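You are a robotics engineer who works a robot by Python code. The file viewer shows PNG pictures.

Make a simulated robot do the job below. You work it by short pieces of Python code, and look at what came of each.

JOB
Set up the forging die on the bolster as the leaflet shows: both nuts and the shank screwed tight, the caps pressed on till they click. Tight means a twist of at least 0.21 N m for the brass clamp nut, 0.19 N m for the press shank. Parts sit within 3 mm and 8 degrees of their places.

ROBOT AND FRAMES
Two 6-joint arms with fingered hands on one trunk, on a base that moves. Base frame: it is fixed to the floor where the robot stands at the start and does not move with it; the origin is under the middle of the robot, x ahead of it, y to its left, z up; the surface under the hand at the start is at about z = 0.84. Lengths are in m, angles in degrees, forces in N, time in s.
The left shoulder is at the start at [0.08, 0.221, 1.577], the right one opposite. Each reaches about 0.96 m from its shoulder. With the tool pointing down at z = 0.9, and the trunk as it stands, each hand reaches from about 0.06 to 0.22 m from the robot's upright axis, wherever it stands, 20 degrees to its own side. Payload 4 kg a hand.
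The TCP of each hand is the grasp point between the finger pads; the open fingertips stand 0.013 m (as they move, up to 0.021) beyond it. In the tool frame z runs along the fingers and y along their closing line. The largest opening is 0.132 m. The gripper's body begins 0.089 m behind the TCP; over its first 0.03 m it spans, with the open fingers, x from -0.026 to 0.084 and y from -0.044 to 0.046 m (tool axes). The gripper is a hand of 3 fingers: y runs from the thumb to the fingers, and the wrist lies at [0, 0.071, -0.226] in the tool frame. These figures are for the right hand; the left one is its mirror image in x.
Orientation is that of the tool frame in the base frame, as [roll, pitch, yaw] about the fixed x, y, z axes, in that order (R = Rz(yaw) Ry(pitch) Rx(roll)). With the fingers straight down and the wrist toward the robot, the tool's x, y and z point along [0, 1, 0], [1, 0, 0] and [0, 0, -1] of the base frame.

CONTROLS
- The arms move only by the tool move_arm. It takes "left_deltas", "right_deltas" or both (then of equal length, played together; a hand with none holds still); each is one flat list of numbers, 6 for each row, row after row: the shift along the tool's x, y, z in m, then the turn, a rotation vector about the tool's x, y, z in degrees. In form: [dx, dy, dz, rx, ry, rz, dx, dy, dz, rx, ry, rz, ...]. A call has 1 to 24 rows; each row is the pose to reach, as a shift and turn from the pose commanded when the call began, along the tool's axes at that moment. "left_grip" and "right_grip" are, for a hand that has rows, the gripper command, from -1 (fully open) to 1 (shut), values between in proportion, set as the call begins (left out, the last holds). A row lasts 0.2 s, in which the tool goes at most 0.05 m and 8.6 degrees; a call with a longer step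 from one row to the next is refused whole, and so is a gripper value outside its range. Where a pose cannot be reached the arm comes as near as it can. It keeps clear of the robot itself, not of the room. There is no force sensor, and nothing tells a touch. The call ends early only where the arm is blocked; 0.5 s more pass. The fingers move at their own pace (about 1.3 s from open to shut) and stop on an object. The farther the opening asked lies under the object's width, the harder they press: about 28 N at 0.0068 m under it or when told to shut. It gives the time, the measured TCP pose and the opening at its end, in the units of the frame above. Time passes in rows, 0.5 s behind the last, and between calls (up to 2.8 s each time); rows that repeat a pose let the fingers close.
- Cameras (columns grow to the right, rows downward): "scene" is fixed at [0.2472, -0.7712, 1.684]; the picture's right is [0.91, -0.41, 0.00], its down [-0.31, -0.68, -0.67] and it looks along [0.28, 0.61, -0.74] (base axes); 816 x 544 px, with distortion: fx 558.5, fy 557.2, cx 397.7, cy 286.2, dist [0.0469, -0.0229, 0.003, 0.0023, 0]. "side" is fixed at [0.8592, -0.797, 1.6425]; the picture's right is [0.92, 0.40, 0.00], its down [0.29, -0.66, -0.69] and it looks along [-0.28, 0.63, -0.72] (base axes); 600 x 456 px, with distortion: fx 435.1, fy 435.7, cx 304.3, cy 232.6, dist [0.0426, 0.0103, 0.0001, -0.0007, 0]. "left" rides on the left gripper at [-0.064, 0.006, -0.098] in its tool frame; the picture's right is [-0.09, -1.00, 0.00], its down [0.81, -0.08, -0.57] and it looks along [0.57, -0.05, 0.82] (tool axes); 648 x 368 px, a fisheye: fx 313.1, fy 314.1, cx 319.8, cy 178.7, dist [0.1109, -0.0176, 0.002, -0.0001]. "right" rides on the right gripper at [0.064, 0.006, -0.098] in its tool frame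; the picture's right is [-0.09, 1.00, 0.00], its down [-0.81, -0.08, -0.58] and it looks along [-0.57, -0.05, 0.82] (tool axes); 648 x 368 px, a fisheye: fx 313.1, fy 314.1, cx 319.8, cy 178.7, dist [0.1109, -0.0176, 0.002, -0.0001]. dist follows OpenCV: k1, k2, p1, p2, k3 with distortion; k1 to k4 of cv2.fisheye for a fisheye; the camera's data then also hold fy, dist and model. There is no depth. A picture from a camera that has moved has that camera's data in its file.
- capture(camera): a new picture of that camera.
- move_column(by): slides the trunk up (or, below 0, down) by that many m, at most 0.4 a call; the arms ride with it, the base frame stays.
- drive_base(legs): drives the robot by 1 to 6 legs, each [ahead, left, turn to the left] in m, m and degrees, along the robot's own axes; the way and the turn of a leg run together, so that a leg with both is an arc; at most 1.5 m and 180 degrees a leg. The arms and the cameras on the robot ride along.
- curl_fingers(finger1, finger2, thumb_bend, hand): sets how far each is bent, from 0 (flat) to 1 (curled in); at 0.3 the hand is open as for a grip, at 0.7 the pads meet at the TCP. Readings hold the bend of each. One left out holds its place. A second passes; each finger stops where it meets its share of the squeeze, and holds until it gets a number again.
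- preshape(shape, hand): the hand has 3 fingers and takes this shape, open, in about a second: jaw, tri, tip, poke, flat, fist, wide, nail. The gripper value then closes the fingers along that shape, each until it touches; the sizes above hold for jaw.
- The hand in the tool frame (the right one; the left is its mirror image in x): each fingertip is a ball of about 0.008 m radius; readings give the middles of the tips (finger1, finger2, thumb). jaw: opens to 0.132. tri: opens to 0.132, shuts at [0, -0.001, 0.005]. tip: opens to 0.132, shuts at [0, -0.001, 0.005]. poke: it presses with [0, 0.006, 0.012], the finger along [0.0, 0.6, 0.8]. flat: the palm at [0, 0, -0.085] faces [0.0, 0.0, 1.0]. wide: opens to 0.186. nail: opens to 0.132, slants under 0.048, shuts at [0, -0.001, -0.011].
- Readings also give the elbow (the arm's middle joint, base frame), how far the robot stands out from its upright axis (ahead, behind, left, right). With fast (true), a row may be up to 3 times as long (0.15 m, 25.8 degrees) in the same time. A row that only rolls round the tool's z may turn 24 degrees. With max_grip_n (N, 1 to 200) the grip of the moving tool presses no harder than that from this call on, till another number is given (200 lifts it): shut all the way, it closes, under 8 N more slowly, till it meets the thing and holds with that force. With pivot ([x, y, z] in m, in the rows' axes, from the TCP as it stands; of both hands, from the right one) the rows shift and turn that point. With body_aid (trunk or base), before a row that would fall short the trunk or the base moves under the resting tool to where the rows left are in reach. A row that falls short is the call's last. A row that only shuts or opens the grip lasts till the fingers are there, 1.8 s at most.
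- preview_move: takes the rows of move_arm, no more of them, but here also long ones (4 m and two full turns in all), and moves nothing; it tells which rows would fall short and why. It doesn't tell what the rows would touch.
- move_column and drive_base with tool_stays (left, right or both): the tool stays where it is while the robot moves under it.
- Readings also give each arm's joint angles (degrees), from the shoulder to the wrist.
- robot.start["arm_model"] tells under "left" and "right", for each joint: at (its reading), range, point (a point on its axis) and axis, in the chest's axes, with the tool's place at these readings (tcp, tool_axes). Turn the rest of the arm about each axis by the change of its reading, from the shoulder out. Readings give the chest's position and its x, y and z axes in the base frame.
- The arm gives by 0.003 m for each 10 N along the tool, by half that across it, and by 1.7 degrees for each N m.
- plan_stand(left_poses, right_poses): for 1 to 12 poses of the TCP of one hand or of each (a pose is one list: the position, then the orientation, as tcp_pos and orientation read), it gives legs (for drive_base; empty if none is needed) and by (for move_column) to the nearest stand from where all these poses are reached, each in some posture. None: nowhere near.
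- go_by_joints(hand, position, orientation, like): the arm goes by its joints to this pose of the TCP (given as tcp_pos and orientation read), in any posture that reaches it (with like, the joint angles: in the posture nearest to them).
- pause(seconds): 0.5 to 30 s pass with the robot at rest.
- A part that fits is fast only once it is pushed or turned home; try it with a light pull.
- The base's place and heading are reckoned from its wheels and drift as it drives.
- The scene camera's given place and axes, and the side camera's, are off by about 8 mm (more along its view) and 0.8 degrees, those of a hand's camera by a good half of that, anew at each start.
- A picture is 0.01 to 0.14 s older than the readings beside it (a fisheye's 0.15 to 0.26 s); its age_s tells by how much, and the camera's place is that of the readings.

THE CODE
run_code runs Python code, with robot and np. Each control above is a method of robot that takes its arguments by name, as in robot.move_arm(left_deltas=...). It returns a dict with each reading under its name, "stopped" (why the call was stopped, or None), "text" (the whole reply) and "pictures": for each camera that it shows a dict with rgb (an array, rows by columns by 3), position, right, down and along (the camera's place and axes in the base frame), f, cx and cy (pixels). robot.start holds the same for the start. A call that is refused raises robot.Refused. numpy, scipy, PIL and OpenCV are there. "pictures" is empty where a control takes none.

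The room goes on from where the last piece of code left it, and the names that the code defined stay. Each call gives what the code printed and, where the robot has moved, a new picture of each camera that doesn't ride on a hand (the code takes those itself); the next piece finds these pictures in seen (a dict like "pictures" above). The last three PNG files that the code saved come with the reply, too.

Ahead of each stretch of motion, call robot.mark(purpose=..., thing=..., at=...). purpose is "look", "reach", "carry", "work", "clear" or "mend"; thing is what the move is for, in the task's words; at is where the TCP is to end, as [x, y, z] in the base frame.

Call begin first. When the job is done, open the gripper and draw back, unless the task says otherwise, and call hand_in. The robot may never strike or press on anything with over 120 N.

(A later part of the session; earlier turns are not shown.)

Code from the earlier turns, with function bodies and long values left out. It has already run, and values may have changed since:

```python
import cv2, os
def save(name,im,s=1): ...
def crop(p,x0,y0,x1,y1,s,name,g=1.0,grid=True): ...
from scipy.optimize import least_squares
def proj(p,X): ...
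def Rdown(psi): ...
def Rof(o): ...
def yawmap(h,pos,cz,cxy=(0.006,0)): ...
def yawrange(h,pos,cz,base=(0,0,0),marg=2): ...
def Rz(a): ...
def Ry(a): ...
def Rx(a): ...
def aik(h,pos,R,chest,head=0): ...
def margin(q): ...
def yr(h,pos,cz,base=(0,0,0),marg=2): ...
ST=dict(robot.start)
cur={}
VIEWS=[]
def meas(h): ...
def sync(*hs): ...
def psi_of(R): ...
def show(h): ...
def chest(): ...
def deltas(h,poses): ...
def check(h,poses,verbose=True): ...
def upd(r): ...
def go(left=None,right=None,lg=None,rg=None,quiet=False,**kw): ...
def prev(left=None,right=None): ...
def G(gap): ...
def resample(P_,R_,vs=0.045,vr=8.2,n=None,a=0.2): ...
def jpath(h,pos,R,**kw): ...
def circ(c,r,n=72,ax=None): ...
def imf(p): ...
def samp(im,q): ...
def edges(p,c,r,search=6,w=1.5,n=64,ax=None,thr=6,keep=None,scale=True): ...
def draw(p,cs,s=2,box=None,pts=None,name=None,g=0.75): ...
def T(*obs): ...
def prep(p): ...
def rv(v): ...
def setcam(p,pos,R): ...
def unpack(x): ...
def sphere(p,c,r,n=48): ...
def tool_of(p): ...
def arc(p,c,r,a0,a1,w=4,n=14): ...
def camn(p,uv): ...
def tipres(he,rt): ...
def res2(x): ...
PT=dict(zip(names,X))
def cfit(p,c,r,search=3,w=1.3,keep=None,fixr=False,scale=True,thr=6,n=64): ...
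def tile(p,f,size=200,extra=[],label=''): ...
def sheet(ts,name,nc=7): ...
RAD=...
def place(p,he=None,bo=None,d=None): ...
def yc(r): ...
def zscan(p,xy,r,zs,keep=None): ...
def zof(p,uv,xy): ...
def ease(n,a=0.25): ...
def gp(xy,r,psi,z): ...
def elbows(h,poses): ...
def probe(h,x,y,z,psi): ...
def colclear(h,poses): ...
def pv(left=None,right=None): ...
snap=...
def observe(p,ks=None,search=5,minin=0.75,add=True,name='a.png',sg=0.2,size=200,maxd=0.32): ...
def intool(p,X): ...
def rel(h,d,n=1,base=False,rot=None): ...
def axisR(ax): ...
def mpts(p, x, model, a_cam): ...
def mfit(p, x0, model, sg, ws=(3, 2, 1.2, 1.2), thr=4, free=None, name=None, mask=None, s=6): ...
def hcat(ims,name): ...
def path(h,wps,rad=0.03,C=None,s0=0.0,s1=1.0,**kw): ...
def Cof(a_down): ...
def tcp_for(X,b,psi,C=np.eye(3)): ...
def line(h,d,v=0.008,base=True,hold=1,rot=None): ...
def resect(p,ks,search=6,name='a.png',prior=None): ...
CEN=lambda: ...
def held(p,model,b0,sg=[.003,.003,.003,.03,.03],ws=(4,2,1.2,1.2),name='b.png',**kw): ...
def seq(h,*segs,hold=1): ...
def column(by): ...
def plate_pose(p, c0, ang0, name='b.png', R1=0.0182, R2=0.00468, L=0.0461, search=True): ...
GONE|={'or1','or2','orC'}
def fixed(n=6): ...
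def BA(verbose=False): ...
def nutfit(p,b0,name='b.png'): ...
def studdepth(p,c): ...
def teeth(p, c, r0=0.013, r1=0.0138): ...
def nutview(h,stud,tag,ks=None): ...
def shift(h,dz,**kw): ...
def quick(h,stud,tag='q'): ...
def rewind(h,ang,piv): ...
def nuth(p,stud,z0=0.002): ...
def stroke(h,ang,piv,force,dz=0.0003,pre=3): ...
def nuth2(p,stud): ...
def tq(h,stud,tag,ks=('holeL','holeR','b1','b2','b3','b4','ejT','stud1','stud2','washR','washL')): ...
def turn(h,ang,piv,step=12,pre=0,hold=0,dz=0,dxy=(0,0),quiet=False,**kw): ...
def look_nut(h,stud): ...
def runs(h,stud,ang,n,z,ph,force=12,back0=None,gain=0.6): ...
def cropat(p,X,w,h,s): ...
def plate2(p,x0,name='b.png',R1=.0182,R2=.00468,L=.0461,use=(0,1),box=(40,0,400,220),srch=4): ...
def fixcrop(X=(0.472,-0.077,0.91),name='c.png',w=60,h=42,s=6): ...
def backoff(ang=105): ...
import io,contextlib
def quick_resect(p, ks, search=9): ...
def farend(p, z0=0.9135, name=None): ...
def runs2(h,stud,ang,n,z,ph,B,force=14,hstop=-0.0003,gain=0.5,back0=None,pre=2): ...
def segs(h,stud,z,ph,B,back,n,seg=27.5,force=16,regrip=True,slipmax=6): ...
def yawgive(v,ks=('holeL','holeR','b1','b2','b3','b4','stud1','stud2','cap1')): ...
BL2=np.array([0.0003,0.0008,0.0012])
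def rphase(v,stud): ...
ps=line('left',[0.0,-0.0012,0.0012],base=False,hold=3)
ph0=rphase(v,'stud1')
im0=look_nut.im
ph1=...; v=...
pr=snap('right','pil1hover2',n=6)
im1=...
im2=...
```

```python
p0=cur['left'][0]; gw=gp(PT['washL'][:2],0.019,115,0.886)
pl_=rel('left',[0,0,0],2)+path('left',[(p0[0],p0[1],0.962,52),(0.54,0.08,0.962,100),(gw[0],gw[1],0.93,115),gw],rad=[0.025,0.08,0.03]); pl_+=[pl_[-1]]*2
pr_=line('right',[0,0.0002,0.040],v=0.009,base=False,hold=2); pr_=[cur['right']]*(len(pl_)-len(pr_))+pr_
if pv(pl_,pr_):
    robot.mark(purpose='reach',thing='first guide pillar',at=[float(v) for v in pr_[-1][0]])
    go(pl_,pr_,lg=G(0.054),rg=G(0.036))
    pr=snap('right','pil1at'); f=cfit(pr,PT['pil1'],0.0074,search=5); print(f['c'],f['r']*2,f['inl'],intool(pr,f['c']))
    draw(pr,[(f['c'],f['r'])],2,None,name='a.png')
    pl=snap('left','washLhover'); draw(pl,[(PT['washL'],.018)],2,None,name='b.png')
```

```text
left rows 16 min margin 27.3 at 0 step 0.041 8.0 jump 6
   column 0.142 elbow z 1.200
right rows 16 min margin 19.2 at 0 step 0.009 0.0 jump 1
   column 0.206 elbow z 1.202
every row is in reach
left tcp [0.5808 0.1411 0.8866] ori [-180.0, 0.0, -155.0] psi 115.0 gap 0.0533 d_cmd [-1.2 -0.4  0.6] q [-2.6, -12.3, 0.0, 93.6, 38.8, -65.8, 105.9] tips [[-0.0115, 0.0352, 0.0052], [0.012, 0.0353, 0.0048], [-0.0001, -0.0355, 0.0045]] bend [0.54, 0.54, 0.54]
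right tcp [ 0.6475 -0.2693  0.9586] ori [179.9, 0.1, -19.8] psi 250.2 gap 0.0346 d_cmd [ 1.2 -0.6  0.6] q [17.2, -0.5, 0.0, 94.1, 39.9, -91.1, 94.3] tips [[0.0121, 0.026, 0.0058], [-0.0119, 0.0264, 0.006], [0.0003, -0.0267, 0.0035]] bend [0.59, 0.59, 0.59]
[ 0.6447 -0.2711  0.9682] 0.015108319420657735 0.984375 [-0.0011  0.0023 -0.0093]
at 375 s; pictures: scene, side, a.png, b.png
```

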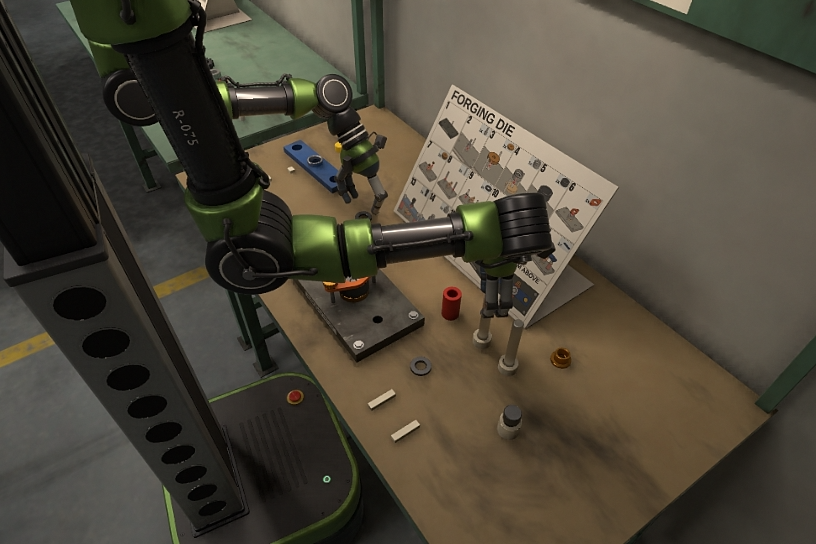

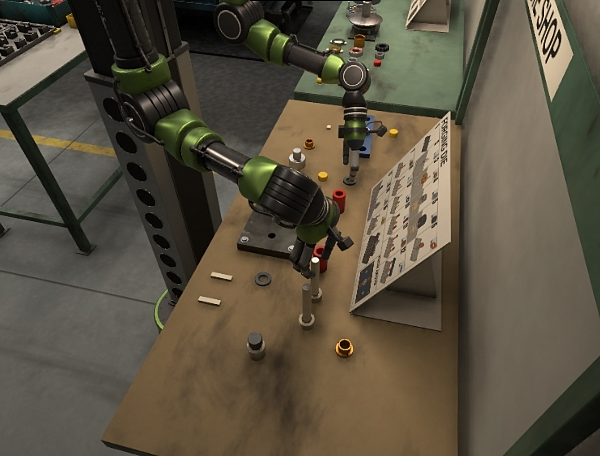

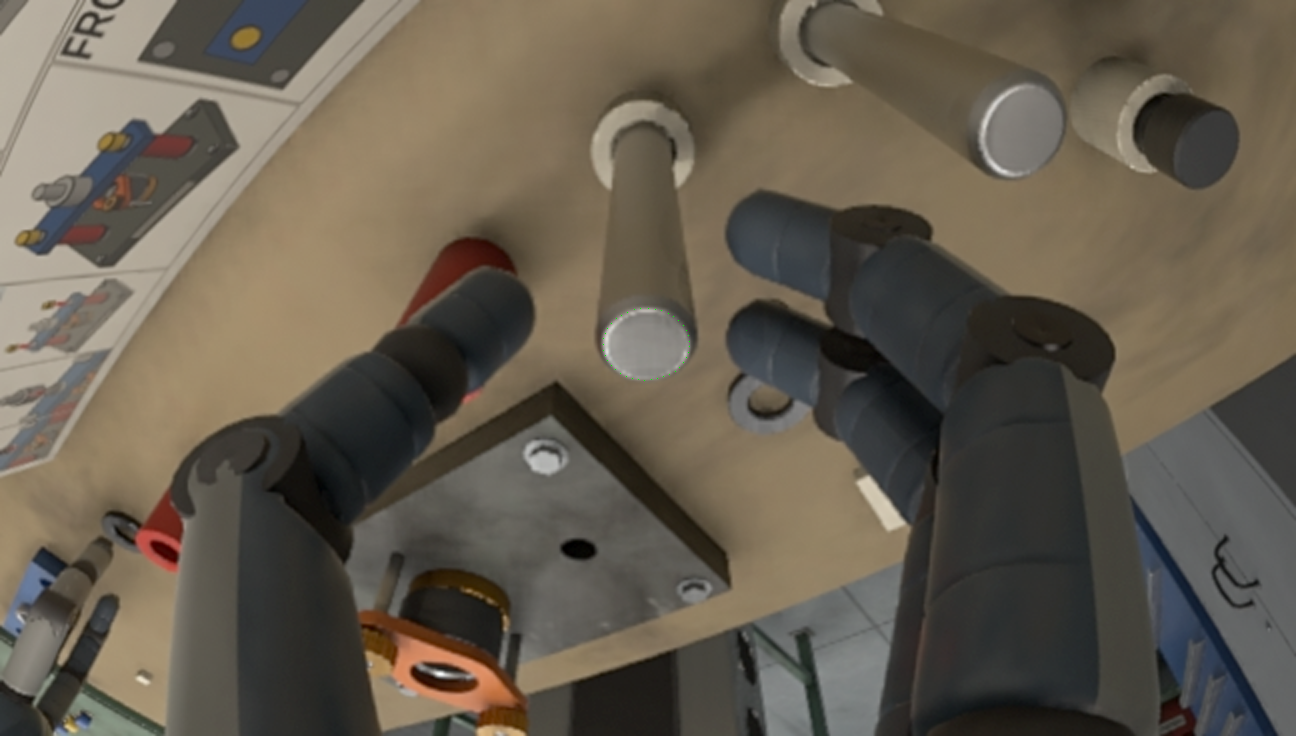

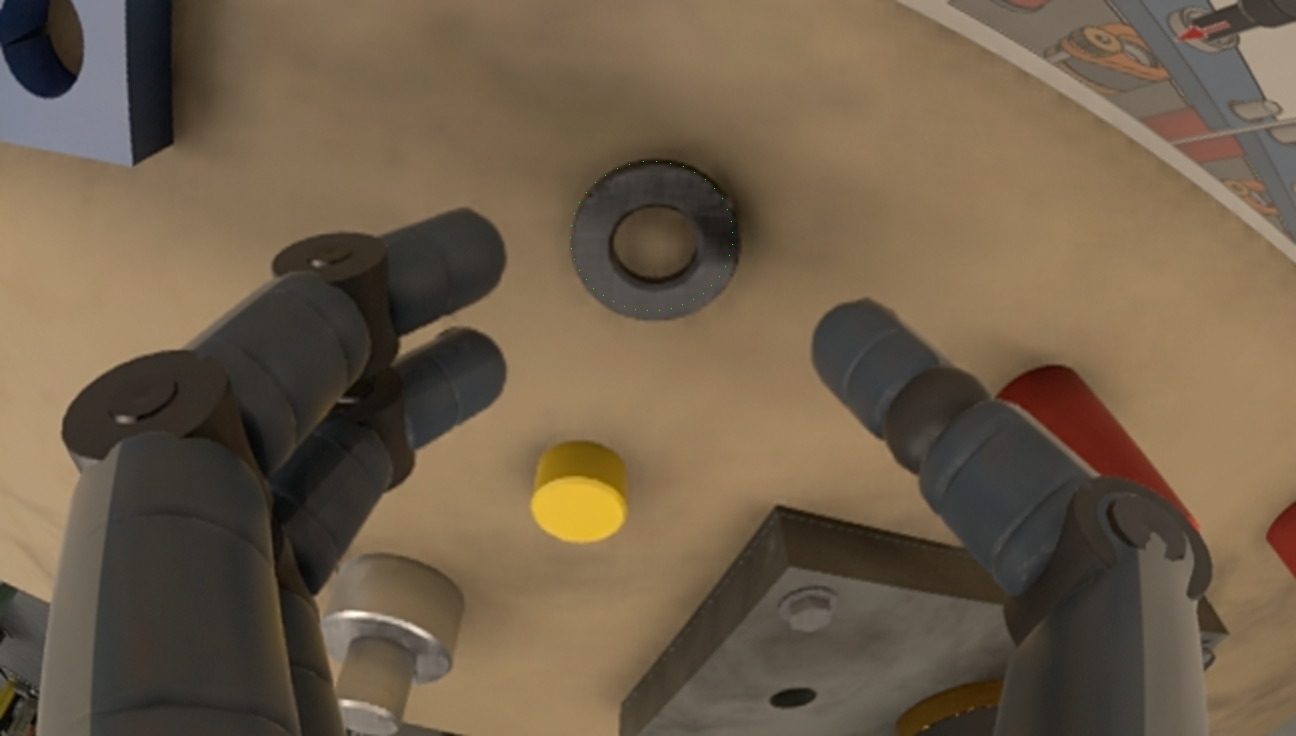

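```python
def rodfit(p,top0,r=0.0089,L=0.127,rt=0.00745,zr=(0.03,0.105),bottom=False,tilt0=(0,0),sg=(.002,.002,.002,.03,.03),free_r=False,name='b.png',ws=(4,2,1.2,1.2),ch=0.0015,usetop=True,s=5):
    im=imf(p); o=p['position']
    def model(x):
        ax=np.array([x[3],x[4],1.]); ax/=np.linalg.norm(ax); R=axisR(ax); rr=r+(x[5] if free_r else 0); P_=[];T_=[]
        d=o-x[:3]; d=d-ax*(d@ax); D=np.linalg.norm(d); e1=d/D; e2=np.cross(ax,e1); a=np.arccos(rr/D)
        if usetop:
            t=np.linspace(0,2*np.pi,32,endpoint=False); P_.append(x[:3]+rt*(np.outer(np.cos(t),e1)+np.outer(np.sin(t),e2))); T_.append(-np.outer(np.sin(t),e1)+np.outer(np.cos(t),e2))
        for sgn in (1,-1):
            zz=np.linspace(*zr,24); P_.append(x[:3]+rr*(np.cos(a)*e1+sgn*np.sin(a)*e2)-np.outer(zz,ax)); T_.append(np.tile(ax,(24,1)))
        if bottom:
            t=np.linspace(-1.2,1.2,20); P_.append(x[:3]-(L-ch)*ax+rr*(np.outer(np.cos(t),e1)+np.outer(np.sin(t),e2))); T_.append(-np.outer(np.sin(t),e1)+np.outer(np.cos(t),e2))
        P_=np.vstack(P_); q=proj(p,P_); t=proj(p,P_+1e-4*np.vstack(T_))-q; N=np.c_[t[:,1],-t[:,0]]; return q,N/np.linalg.norm(N,axis=1)[:,None]
    x=np.r_[top0,tilt0,0.]; xp=x.copy(); sg=np.r_[sg,0.001]
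    for w in ws:
        q,N=model(x); ss=np.arange(-w,w+.01,0.1); Q=q[:,None]+ss[None,:,None]*N[:,None]
        g=np.linalg.norm(samp(im,Q+0.7*N[:,None])-samp(im,Q-0.7*N[:,None]),axis=-1); mx=g.max(1); k=g.argmax(1); ok=(k>0)&(k<len(ss)-1)&(mx>3)
        ok&=(q[:,0]>3)&(q[:,0]<644)&(q[:,1]>3)&(q[:,1]<364)
        wt=np.maximum(g-0.75*mx[:,None],0); e=q+((wt*ss).sum(1)/np.maximum(wt.sum(1),1e-9))[:,None]*N
        f=lambda y:np.r_[((model(y)[0]-e)*N).sum(1)[ok]/0.4,(y-xp)/sg]
        sol=least_squares(f,x,x_scale=[.001]*3+[.02,.02,.001],loss='soft_l1',f_scale=w/1.2); x=sol.x
    rr=f(x)[:ok.sum()]*.4; sd=np.sqrt(np.diag(np.linalg.pinv(sol.jac.T@sol.jac))); ax=np.array([x[3],x[4],1.]); ax/=np.linalg.norm(ax)
    print('top',x[:3],'tilt deg',np.round(np.degrees(x[3:5]),2),'dr %.2f'%(x[5]*1000),'n %d/%d'%((np.abs(rr)<.6).sum(),len(q)),'sd',np.round(np.r_[sd[:3]*1000,np.degrees(sd[3:5])],2),'bottom',x[:3]-L*ax)
    if 't' in p: print('   in tool top',np.round(intool(p,x[:3])*1000,2),'bottom',np.round(intool(p,x[:3]-L*ax)*1000,2))
    q=model(x)[0]; lo=np.maximum(q.min(0)-25,0).astype(int); hi=np.minimum(q.max(0)+25,[648,368]).astype(int); img=crop(p,lo[0],lo[1],hi[0],hi[1],s,None,0.65)
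    for pts,col in ((q,(0,255,0)),(e[ok],(255,0,255))):
        for a_ in (pts-lo+.5)*s-.5: cv2.circle(img,(int(round(a_[0])),int(round(a_[1]))),1,col,-1)
    if name: save(name,img)
    return x[:3],ax,img
quick_resect(pr,['holeR','b1','b2','pil2'],search=4)
top,ax,im0=rodfit(pr,PT['pil1'],zr=(0.005,0.105),free_r=True,sg=(.002,.002,.003,.003,.003))
ps=line('right',[-0.0005,0.0002,0],base=False,hold=4); go(right=ps,rg=1.0,max_grip_n=14)
pr=snap('right','pil1grip'); quick_resect(pr,['holeR','b1','b2','pil2'],search=4)
top,ax,im1=rodfit(pr,top,zr=(0.03,0.105),sg=(.002,.002,.0003,.01,.01)); hcat([im0,im1],'b.png')
```

```text
view 123 ['holeR', 'b1', 'b2', 'pil2'] res px 0.66 d [ 0.16  0.81 -0.99  0.09 -0.02 -0.03] true-cmd [ 0.34  0.25 -0.17]
top [ 0.6457 -0.2707  0.9685] tilt deg [-0.06 -0.12] dr 0.04 n 77/80 sd [0.22 0.11 0.36 0.16 0.08] bottom [ 0.6458 -0.2704  0.8415]
   in tool top [ -0.14   2.42 -10.69] bottom [  0.07   2.29 116.3 ]
right tcp [ 0.6453 -0.2665  0.9576] ori [179.9, 0.1, -19.8] psi 250.2 gap 0.0093 d_cmd [-0.4  2.2 -0.4] q [17.2, -0.6, 0.0, 94.3, 39.9, -91.1, 94.3] tips [[0.012, 0.0135, 0.0047], [-0.0129, 0.0112, 0.0051], [-0.0002, -0.0117, 0.0029]] bend [0.67, 0.68, 0.67]
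view 125 ['holeR', 'b1', 'b2', 'pil2'] res px 0.68 d [ 0.66 -0.14 -0.44  0.08 -0.02 -0.04] true-cmd [-0.02  0.78 -0.55]
top [ 0.6456 -0.2708  0.9686] tilt deg [-0.3  -0.46] dr 0.00 n 65/80 sd [0.13 0.07 0.21 0.2  0.1 ] bottom [ 0.6463 -0.2698  0.8416]
   in tool top [  0.88   2.77 -11.11] bottom [  1.41   1.58 115.88]
at 377 s; pictures: scene, side, b.png
```

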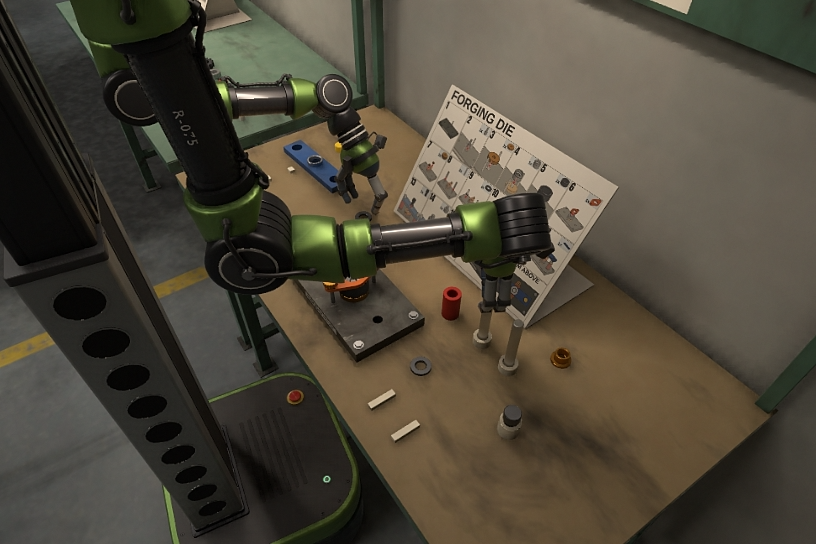

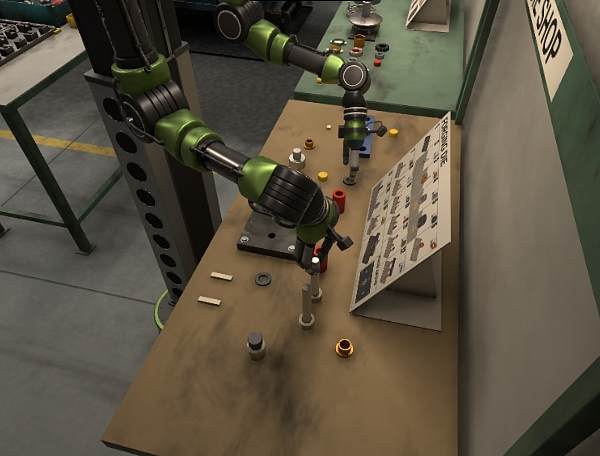

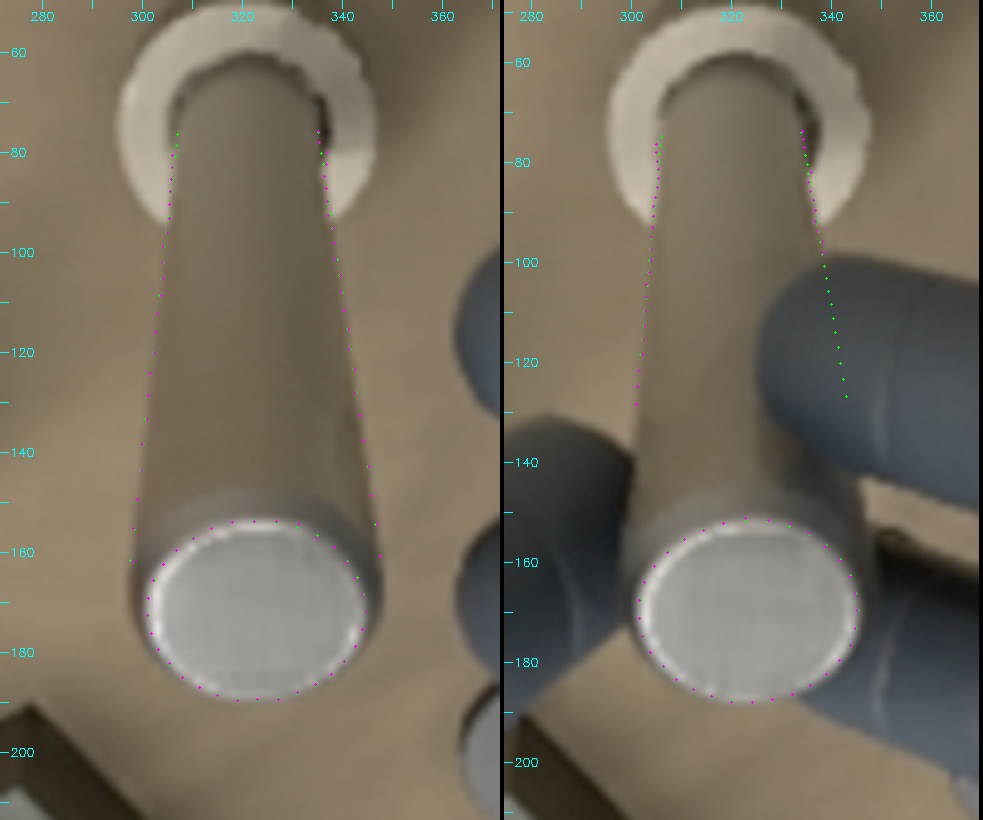

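```python
p0=cur['right'][0]; bP=np.array([0.0008,0.0022,0.116])
tL=np.array(tcp_for([*PT['holeL'][:2],0.8663+0.006],bP,268)); tL[1]+=0.0007
ps=line('right',[0,0,0.026],v=0.009,hold=0)[:-1]; c0_=cur['right']; cur['right']=ps[-1]
ps+=path('right',[(p0[0],p0[1],1.066,251),(tL[0],tL[1],1.066,267),tuple(tL)],rad=[0.045,0.03],vs=0.04,a=0.2); cur['right']=c0_; ps+=[ps[-1]]*3
print(np.round([[*q,psi_of(R)] for q,R in ps],3))
if pv(None,ps):
    robot.mark(purpose='carry',thing='first guide pillar',at=[float(tL[0]),float(tL[1]),0.958])
    go(right=ps); GONE.add('pil1') if isinstance(GONE,set) else GONE.append('pil1')
    pr=snap('right','pil1over'); crop(pr,0,0,648,368,2,'a.png',grid=False)
    pl=snap('left','seePil1'); crop(pl,300,220,500,368,6,'c.png')
    quick_resect(pr,['b3','b4','stud1','stud2','cap1','sprL','holeR','shank','ejT'],search=6)
    top,ax,im1=rodfit(pr,pr['t']+pr['Rt']@np.array([0.0008,0.0027,-0.011]),zr=(0.03,0.12),sg=(.002,.002,.002,.02,.02),bottom=True); print(top-0.127*ax-PT['holeL'])
```

```text
[[  0.646  -0.269   0.964 250.   ]
 [  0.646  -0.269   0.973 250.   ]
 [  0.646  -0.269   0.981 250.   ]
 [  0.646  -0.269   0.999 250.21 ]
 [  0.646  -0.268   1.029 250.586]
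 [  0.635  -0.253   1.061 251.825]
 [  0.614  -0.222   1.066 253.659]
 [  0.593  -0.191   1.066 255.468]
 [  0.572  -0.159   1.066 257.277]
 [  0.55   -0.128   1.066 259.086]
 [  0.529  -0.096   1.066 260.895]
 [  0.508  -0.065   1.066 262.704]
 [  0.486  -0.033   1.066 264.513]
 [  0.465  -0.002   1.063 266.341]
 [  0.457   0.01    1.034 267.409]
 [  0.457   0.01    1.009 267.731]
 [  0.457   0.01    0.994 267.928]
 [  0.457   0.01    0.988 268.   ]
 [  0.457   0.01    0.988 268.   ]
 [  0.457   0.01    0.988 268.   ]
 [  0.457   0.01    0.988 268.   ]]
right rows 21 min margin 11.1 at 5 step 0.038 1.8 jump 8
   column 0.141 elbow z 1.200
every row is in reach
right tcp [0.457  0.01   0.9885] ori [-180.0, 0.1, -1.9] psi 268.1 gap 0.0084 d_cmd [-0.2  0.1  0.2] q [-39.8, -19.9, 0.0, 116.9, 30.7, -70.7, 128.2] tips [[0.0117, 0.0122, 0.0053], [-0.0124, 0.0113, 0.0053], [-0.0002, -0.0117, 0.0029]] bend [0.68, 0.68, 0.68]
view 126 ['stud1', 'cap1', 'holeR', 'shank', 'ejT'] res px 0.78 d [-0.56 -0.65  0.13 -0.08 -0.21 -0.09] true-cmd [-0.64 -0.59  0.99]
top [0.4588 0.0065 1.002 ] tilt deg [-0.78 -0.81] dr 0.00 n 42/100 sd [0.28 0.07 0.43 0.11 0.07] bottom [0.4605 0.0083 0.8751]
   in tool top [  2.39   2.77 -12.74] bottom [  3.85   0.91 114.24]
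[0.0026 0.0013 0.0087]
at 382 s; pictures: scene, side, a.png, c.png, b.png
```

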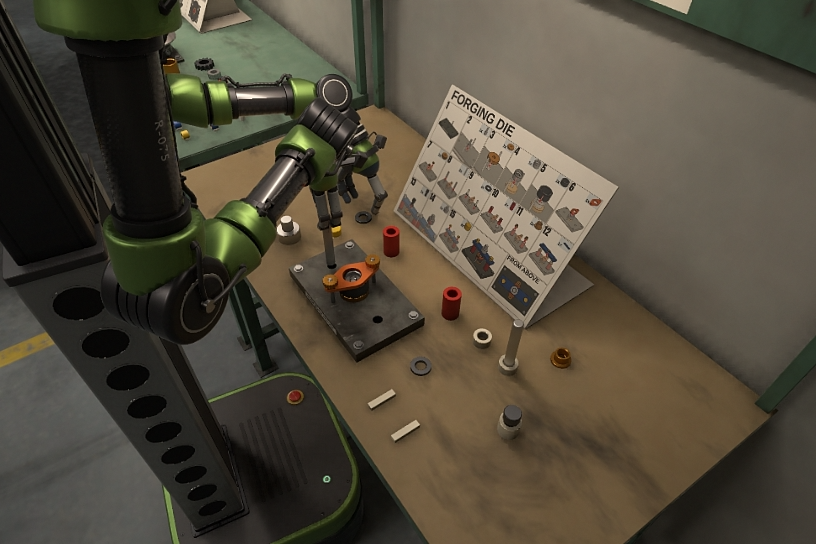

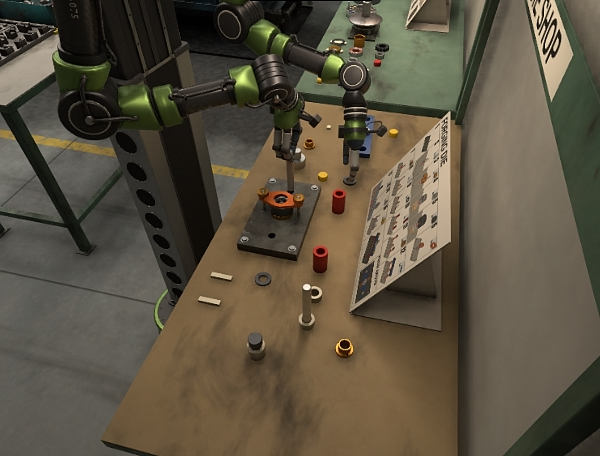

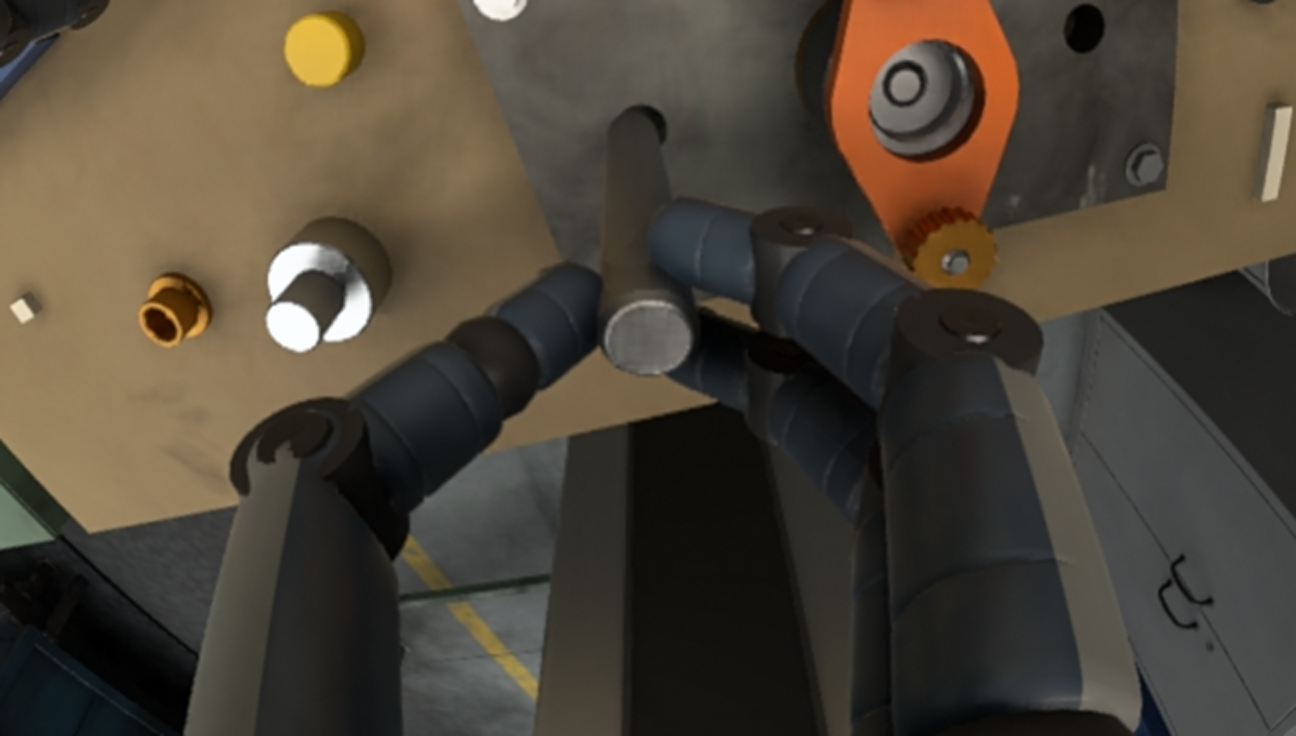

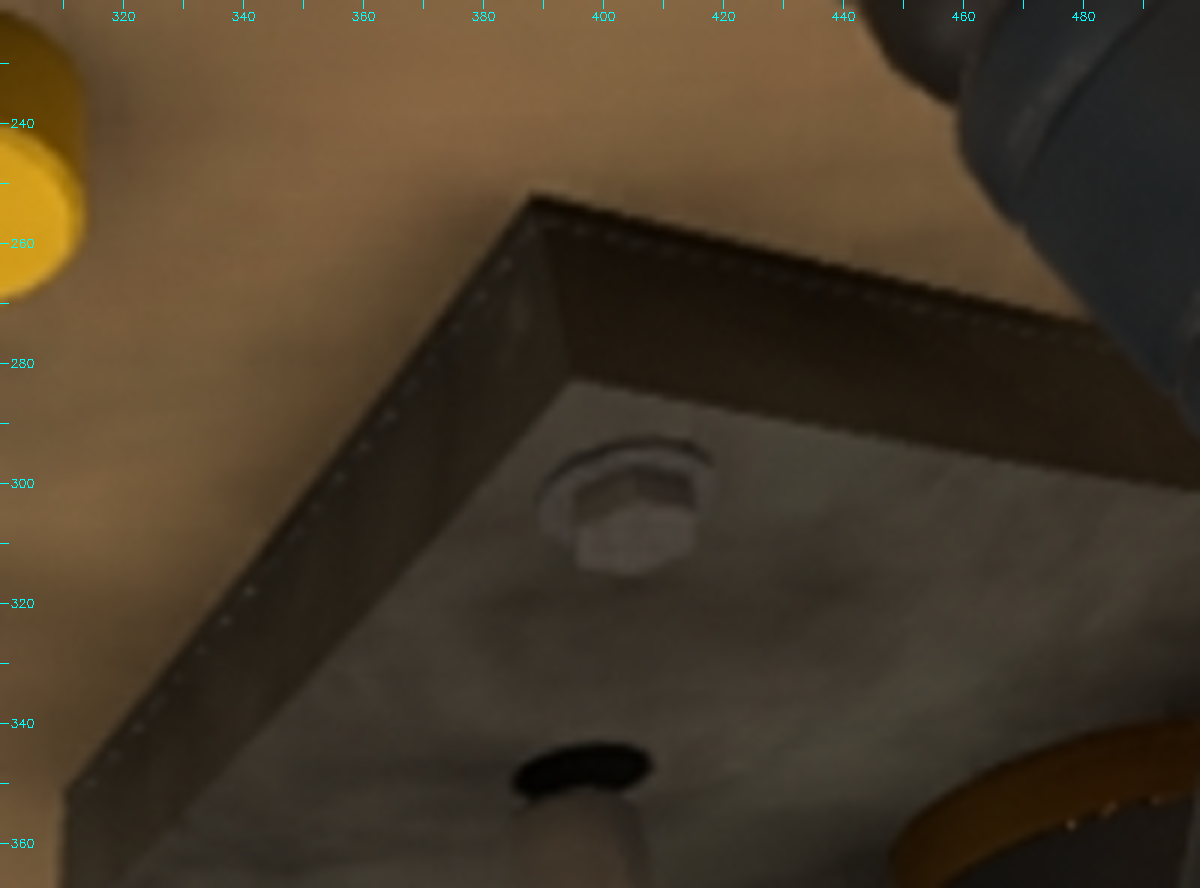

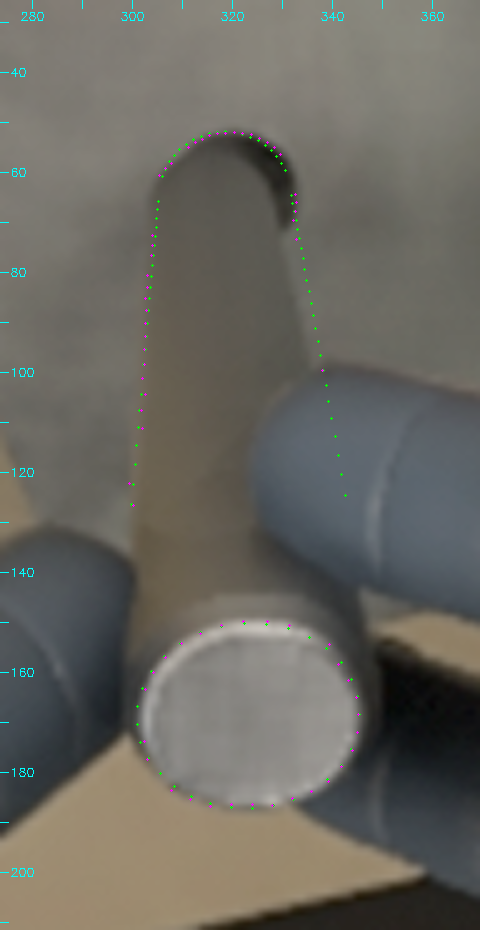

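```python
def zoom(p,box,s,cs=(),name=None,lo=None,hi=None):
    x0,y0,x1,y1=box; a=p['f32'][y0:y1,x0:x1].astype(np.float32); lo=np.percentile(a,1) if lo is None else lo; hi=np.percentile(a,99) if hi is None else hi
    im=cv2.resize(np.clip((a-lo)/(hi-lo),0,1)*255,None,fx=s,fy=s,interpolation=cv2.INTER_CUBIC).clip(0,255).astype(np.uint8).copy()
    st=5 if s>=10 else 10
    for x in range((x0//st+1)*st,x1,st): X=int((x-x0+.5)*s); cv2.line(im,(X,0),(X,8),(0,255,255),1); cv2.putText(im,str(x),(X-12,20),0,0.4,(0,255,255),1)
    for y in range((y0//st+1)*st,y1,st): Y=int((y-y0+.5)*s); cv2.line(im,(0,Y),(8,Y),(0,255,255),1); cv2.putText(im,str(y),(10,Y+4),0,0.4,(0,255,255),1)
    for i,c in enumerate(cs):
        q=proj(p,c if isinstance(c,np.ndarray) and c.ndim==2 else circ(c[0],c[1],48,c[2] if len(c)>2 else None))
        for a_ in (q-[x0,y0]+.5)*s-.5:
            if np.abs(a_).max()<1e4: cv2.circle(im,(int(round(a_[0])),int(round(a_[1]))),1,[(0,255,0),(255,0,255),(255,255,0),(0,255,255)][i%4],-1)
    if name: save(name,im)
    return im
pl=snap('left','seePil1',n=10); pr=snap('right','pil1over',n=10)
quick_resect(pr,['b3','b4','stud1','stud2','cap1','holeR','shank','ejT'],search=6)
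quick_resect(pl,['holeL','b4','cap1','shank'],search=4)
def both(B,name='a.png',hole='holeL'):
    cs=[(PT[hole],.00915),(np.array(B)+[0,0,.0015],.00895),(np.array(B),.00745)]
    u,v=np.round(proj(pr,PT[hole])[0]).astype(int); a=zoom(pr,(u-25,v-22,u+25,v+30),14,cs)
    u,v=np.round(proj(pl,PT[hole])[0]).astype(int); b=zoom(pl,(u-25,v-14,u+25,min(v+38,368)),14,cs); hcat([a,b],name)
both(PT['holeL']+[0.0005,0.002,0.0065])
```

```text
view 129 ['stud1', 'cap1', 'holeR', 'shank', 'ejT'] res px 0.77 d [-0.55 -0.66  0.14 -0.08 -0.21 -0.09] true-cmd [-0.63 -0.6   1.  ]
view 128 ['holeL', 'cap1'] res px 0.08 d [ 1.39  1.92  0.11  0.01 -0.    0.16] true-cmd [0.19 1.52 1.38]
at 382 s; pictures: a.png
```

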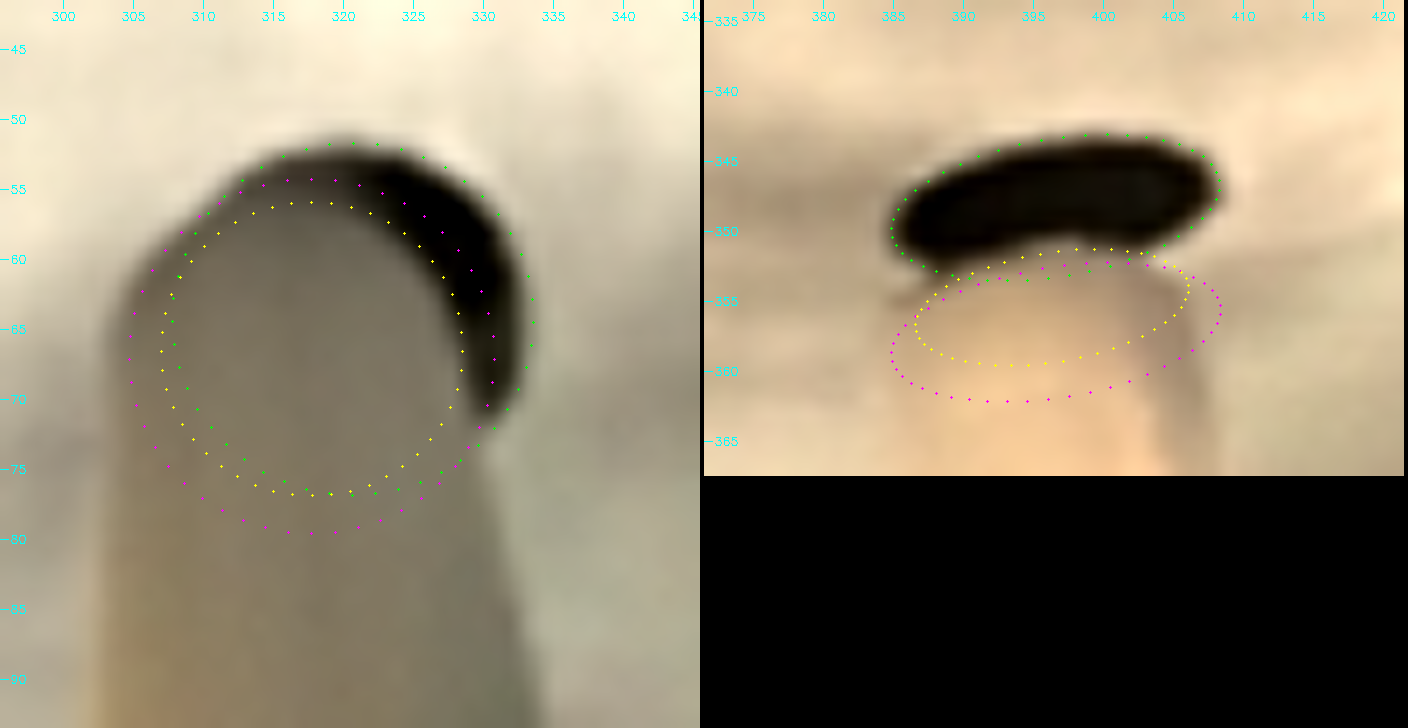

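```python
top0=pr['t']+pr['Rt']@np.array([0.0009,0.0027,-0.011]); B=PT['holeL']+[0.0002,0.003,0.0063]; a0=top0-B; print(np.linalg.norm(a0))
top,ax,im1=rodfit(pr,top0,tilt0=a0[:2]/a0[2],zr=(0.035,0.124),sg=(.001,.001,.0007,.02,.02),bottom=True,ws=(1.5,1.2,1.2),s=6); B=top-0.127*ax; print(B-PT['holeL'],top-PT['holeL'])
both(B)
```

```text
0.127685121958211
top [0.4574 0.0065 1.    ] tilt deg [-0.04 -1.73] dr 0.00 n 59/100 sd [0.26 0.06 0.37 0.1  0.05] bottom [0.4575 0.0104 0.873 ]
   in tool top [  1.01   2.77 -10.69] bottom [  0.76  -1.07 116.25]
[-0.0004  0.0033  0.0067] [-0.0005 -0.0005  0.1336]
at 382 s; pictures: b.png, a.png
```

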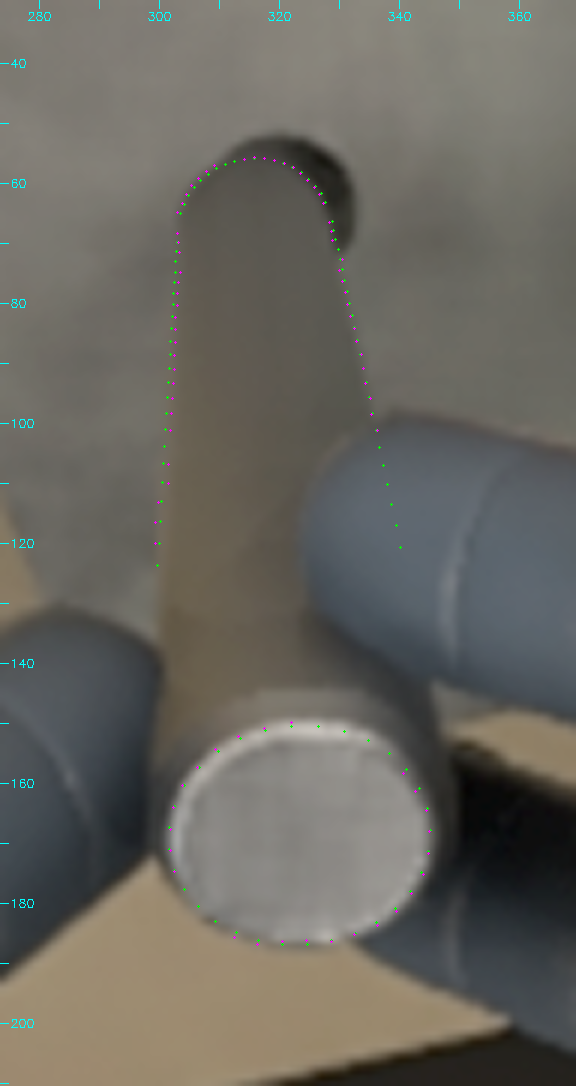

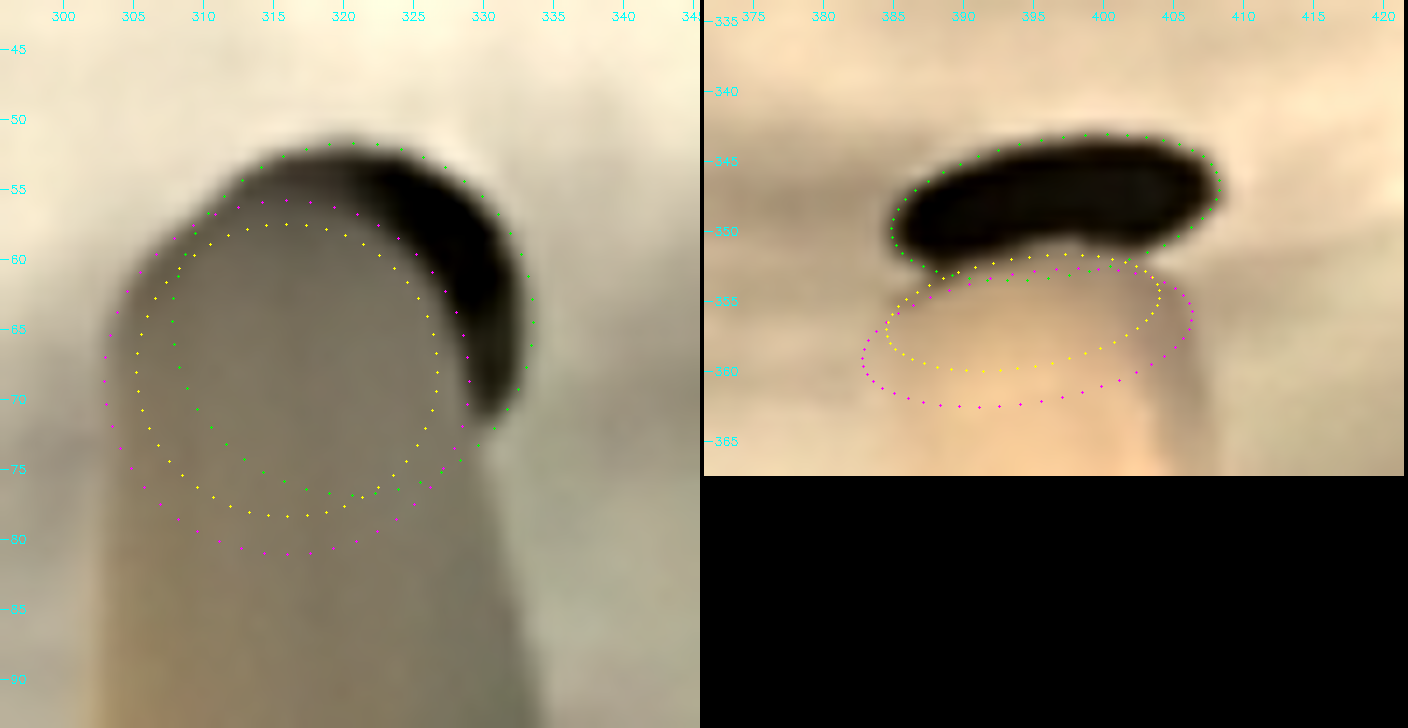

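```python
def adjust(h,pivot_true,true_t,rotv,shift,n=4,hold=2):
    # rotate the hand about a point of the load, then shift it
    p,R=cur[h]; arm=np.array(pivot_true)-np.array(true_t); ps=[]
    for s in ease(n,0.3):
        Q=rv(np.radians(rotv)*s); ps.append((p+arm-Q@arm+np.array(shift)*s,Q@R))
    return ps+[ps[-1]]*hold
# axis lean: top-bottom in y is -3.5 mm; turning about -x brings the foot to -y
rot=np.array([-1.55,0,0]); print(rv(np.radians(rot))@ax)
ps=adjust('right',top,pr['t'],rot,[0.0001,0.0005,-0.0045])
go(right=ps)
def see2(hole='holeL',ks=('b3','b4','stud1','stud2','cap1','holeR','shank','ejT'),b0=(0.001,0.0027,-0.0107),b1=(0.001,-0.001,0.1163),zmax=0.122,bottom=True):
    global pr,pl,top,ax,B
    pr=snap('right','pil',n=8); quick_resect(pr,ks,search=6)
    top0=pr['t']+pr['Rt']@np.array(b0); a0=pr['Rt']@(np.array(b0)-np.array(b1))
    top,ax,im1=rodfit(pr,top0,tilt0=a0[:2]/a0[2],zr=(0.035,zmax),sg=(.001,.001,.0007,.02,.02),bottom=bottom,ws=(1.5,1.2,1.2),s=5); B=top-0.127*ax; print('foot-hole',np.round((B-PT[hole])*1000,2),'top-hole',np.round((top-PT[hole])*1000,2))
see2(); pl=snap('left','seePil1',n=8); quick_resect(pl,['b4','cap1','shank'],search=4,) if False else None
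pl['d']=VIEWS[128]['d'].copy(); place(pl); both(B)
```

```text
[-0.0007 -0.0031  1.    ]
right tcp [0.4575 0.0114 0.9839] ori [178.2, 0.0, -1.8] psi 268.2 gap 0.0084 d_cmd [0.2 1.3 0.2] q [-41.2, -19.2, 0.0, 116.0, 28.6, -70.9, 129.7] tips [[0.0117, 0.0122, 0.0053], [-0.0124, 0.0113, 0.0053], [-0.0002, -0.0117, 0.0029]] bend [0.68, 0.68, 0.68]
view 130 ['stud1', 'cap1', 'holeR', 'shank', 'ejT'] res px 0.83 d [-0.23 -0.01  0.88 -0.04 -0.24 -0.14] true-cmd [-0.39  0.46  1.42]
top [0.4583 0.008  0.9965] tilt deg [-0.48  0.07] dr 0.00 n 53/100 sd [0.25 0.06 0.38 0.09 0.05] bottom [0.4594 0.0078 0.8695]
   in tool top [  1.6    2.94 -11.31] bottom [  2.07  -0.8  115.64]
foot-hole [1.5  0.79 3.19] top-hole [  0.45   0.95 130.18]
at 383 s; pictures: scene, side, b.png, a.png
```

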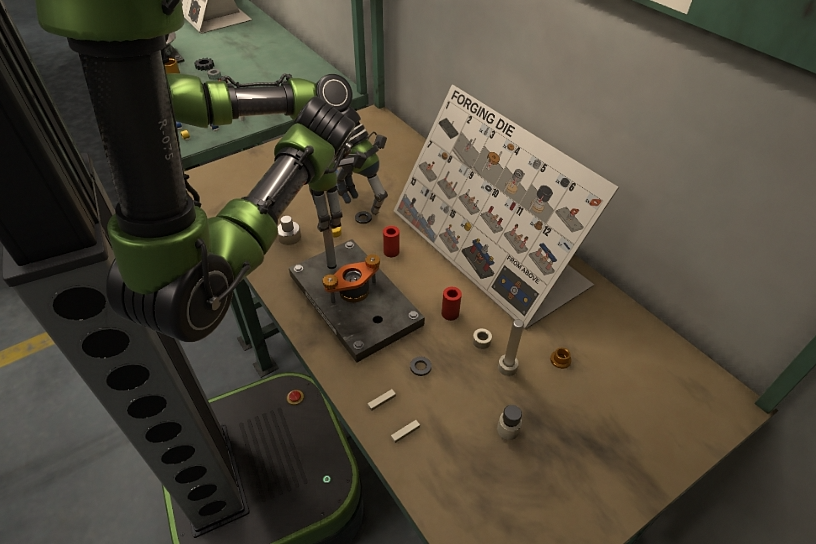

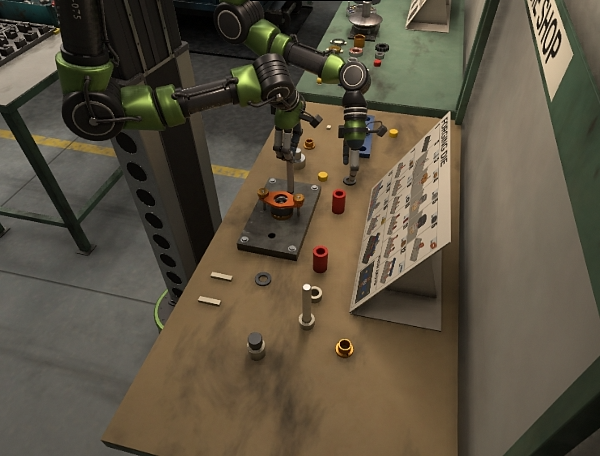

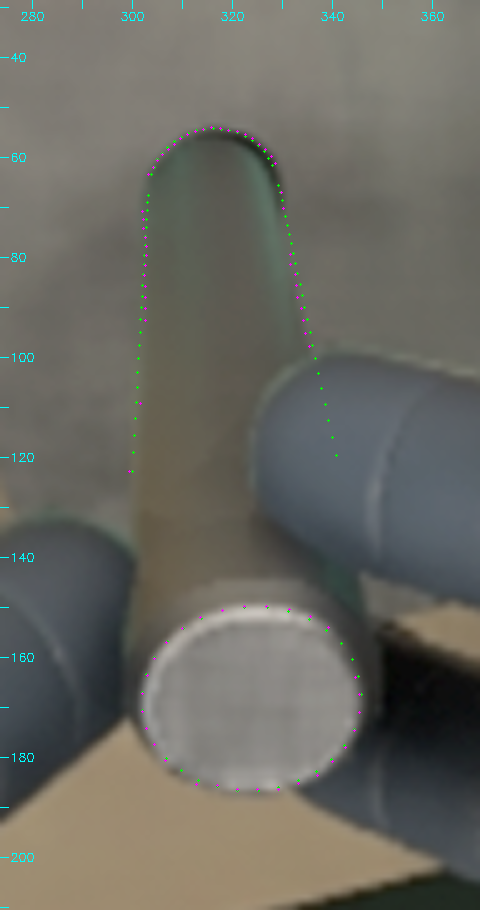

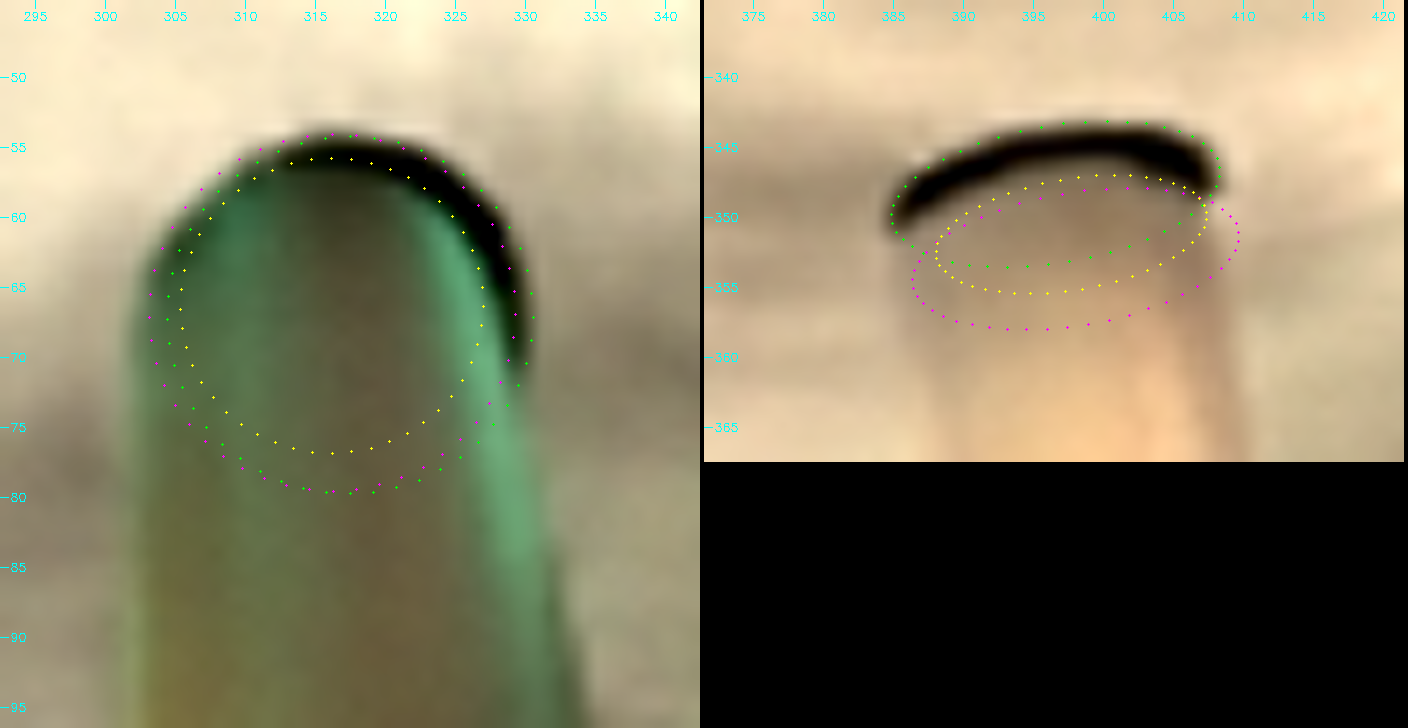

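```python
ps=seq('right',([0,-0.0006,-0.001],0.002),([0,0,-0.010],0.003),hold=1)
go(right=ps); see2(bottom=False,zmax=0.11); pl=snap('left','seePil1',n=8); pl['d']=VIEWS[128]['d'].copy(); place(pl); both(PT['holeL']-[0,0,0.0015])
```

```text
right tcp [0.4578 0.01   0.9735] ori [178.2, 0.0, -1.8] psi 268.2 gap 0.0084 d_cmd [0.5 0.5 0.8] q [-41.0, -19.2, 0.0, 114.2, 29.0, -69.3, 128.6] tips [[0.0117, 0.0122, 0.0053], [-0.0124, 0.0113, 0.0053], [-0.0002, -0.0117, 0.0029]] bend [0.68, 0.68, 0.68]
view 132 ['stud1', 'cap1', 'holeR', 'shank', 'ejT'] res px 3.37 d [ 0.03  0.88  1.35 -0.06 -0.37 -0.12] true-cmd [-0.33  0.14  2.15]
top [0.4579 0.007  0.9856] tilt deg [ 1.78 -0.06] dr 0.00 n 63/80 sd [0.2  0.05 0.3  0.22 0.05] bottom [0.454  0.0072 0.8587]
   in tool top [  1.17   2.93 -10.65] bottom [ -3.64  -0.87 116.2 ]
foot-hole [-3.9   0.17 -7.68] top-hole [  0.05   0.04 119.26]
at 384 s; pictures: scene, side, b.png, a.png
```

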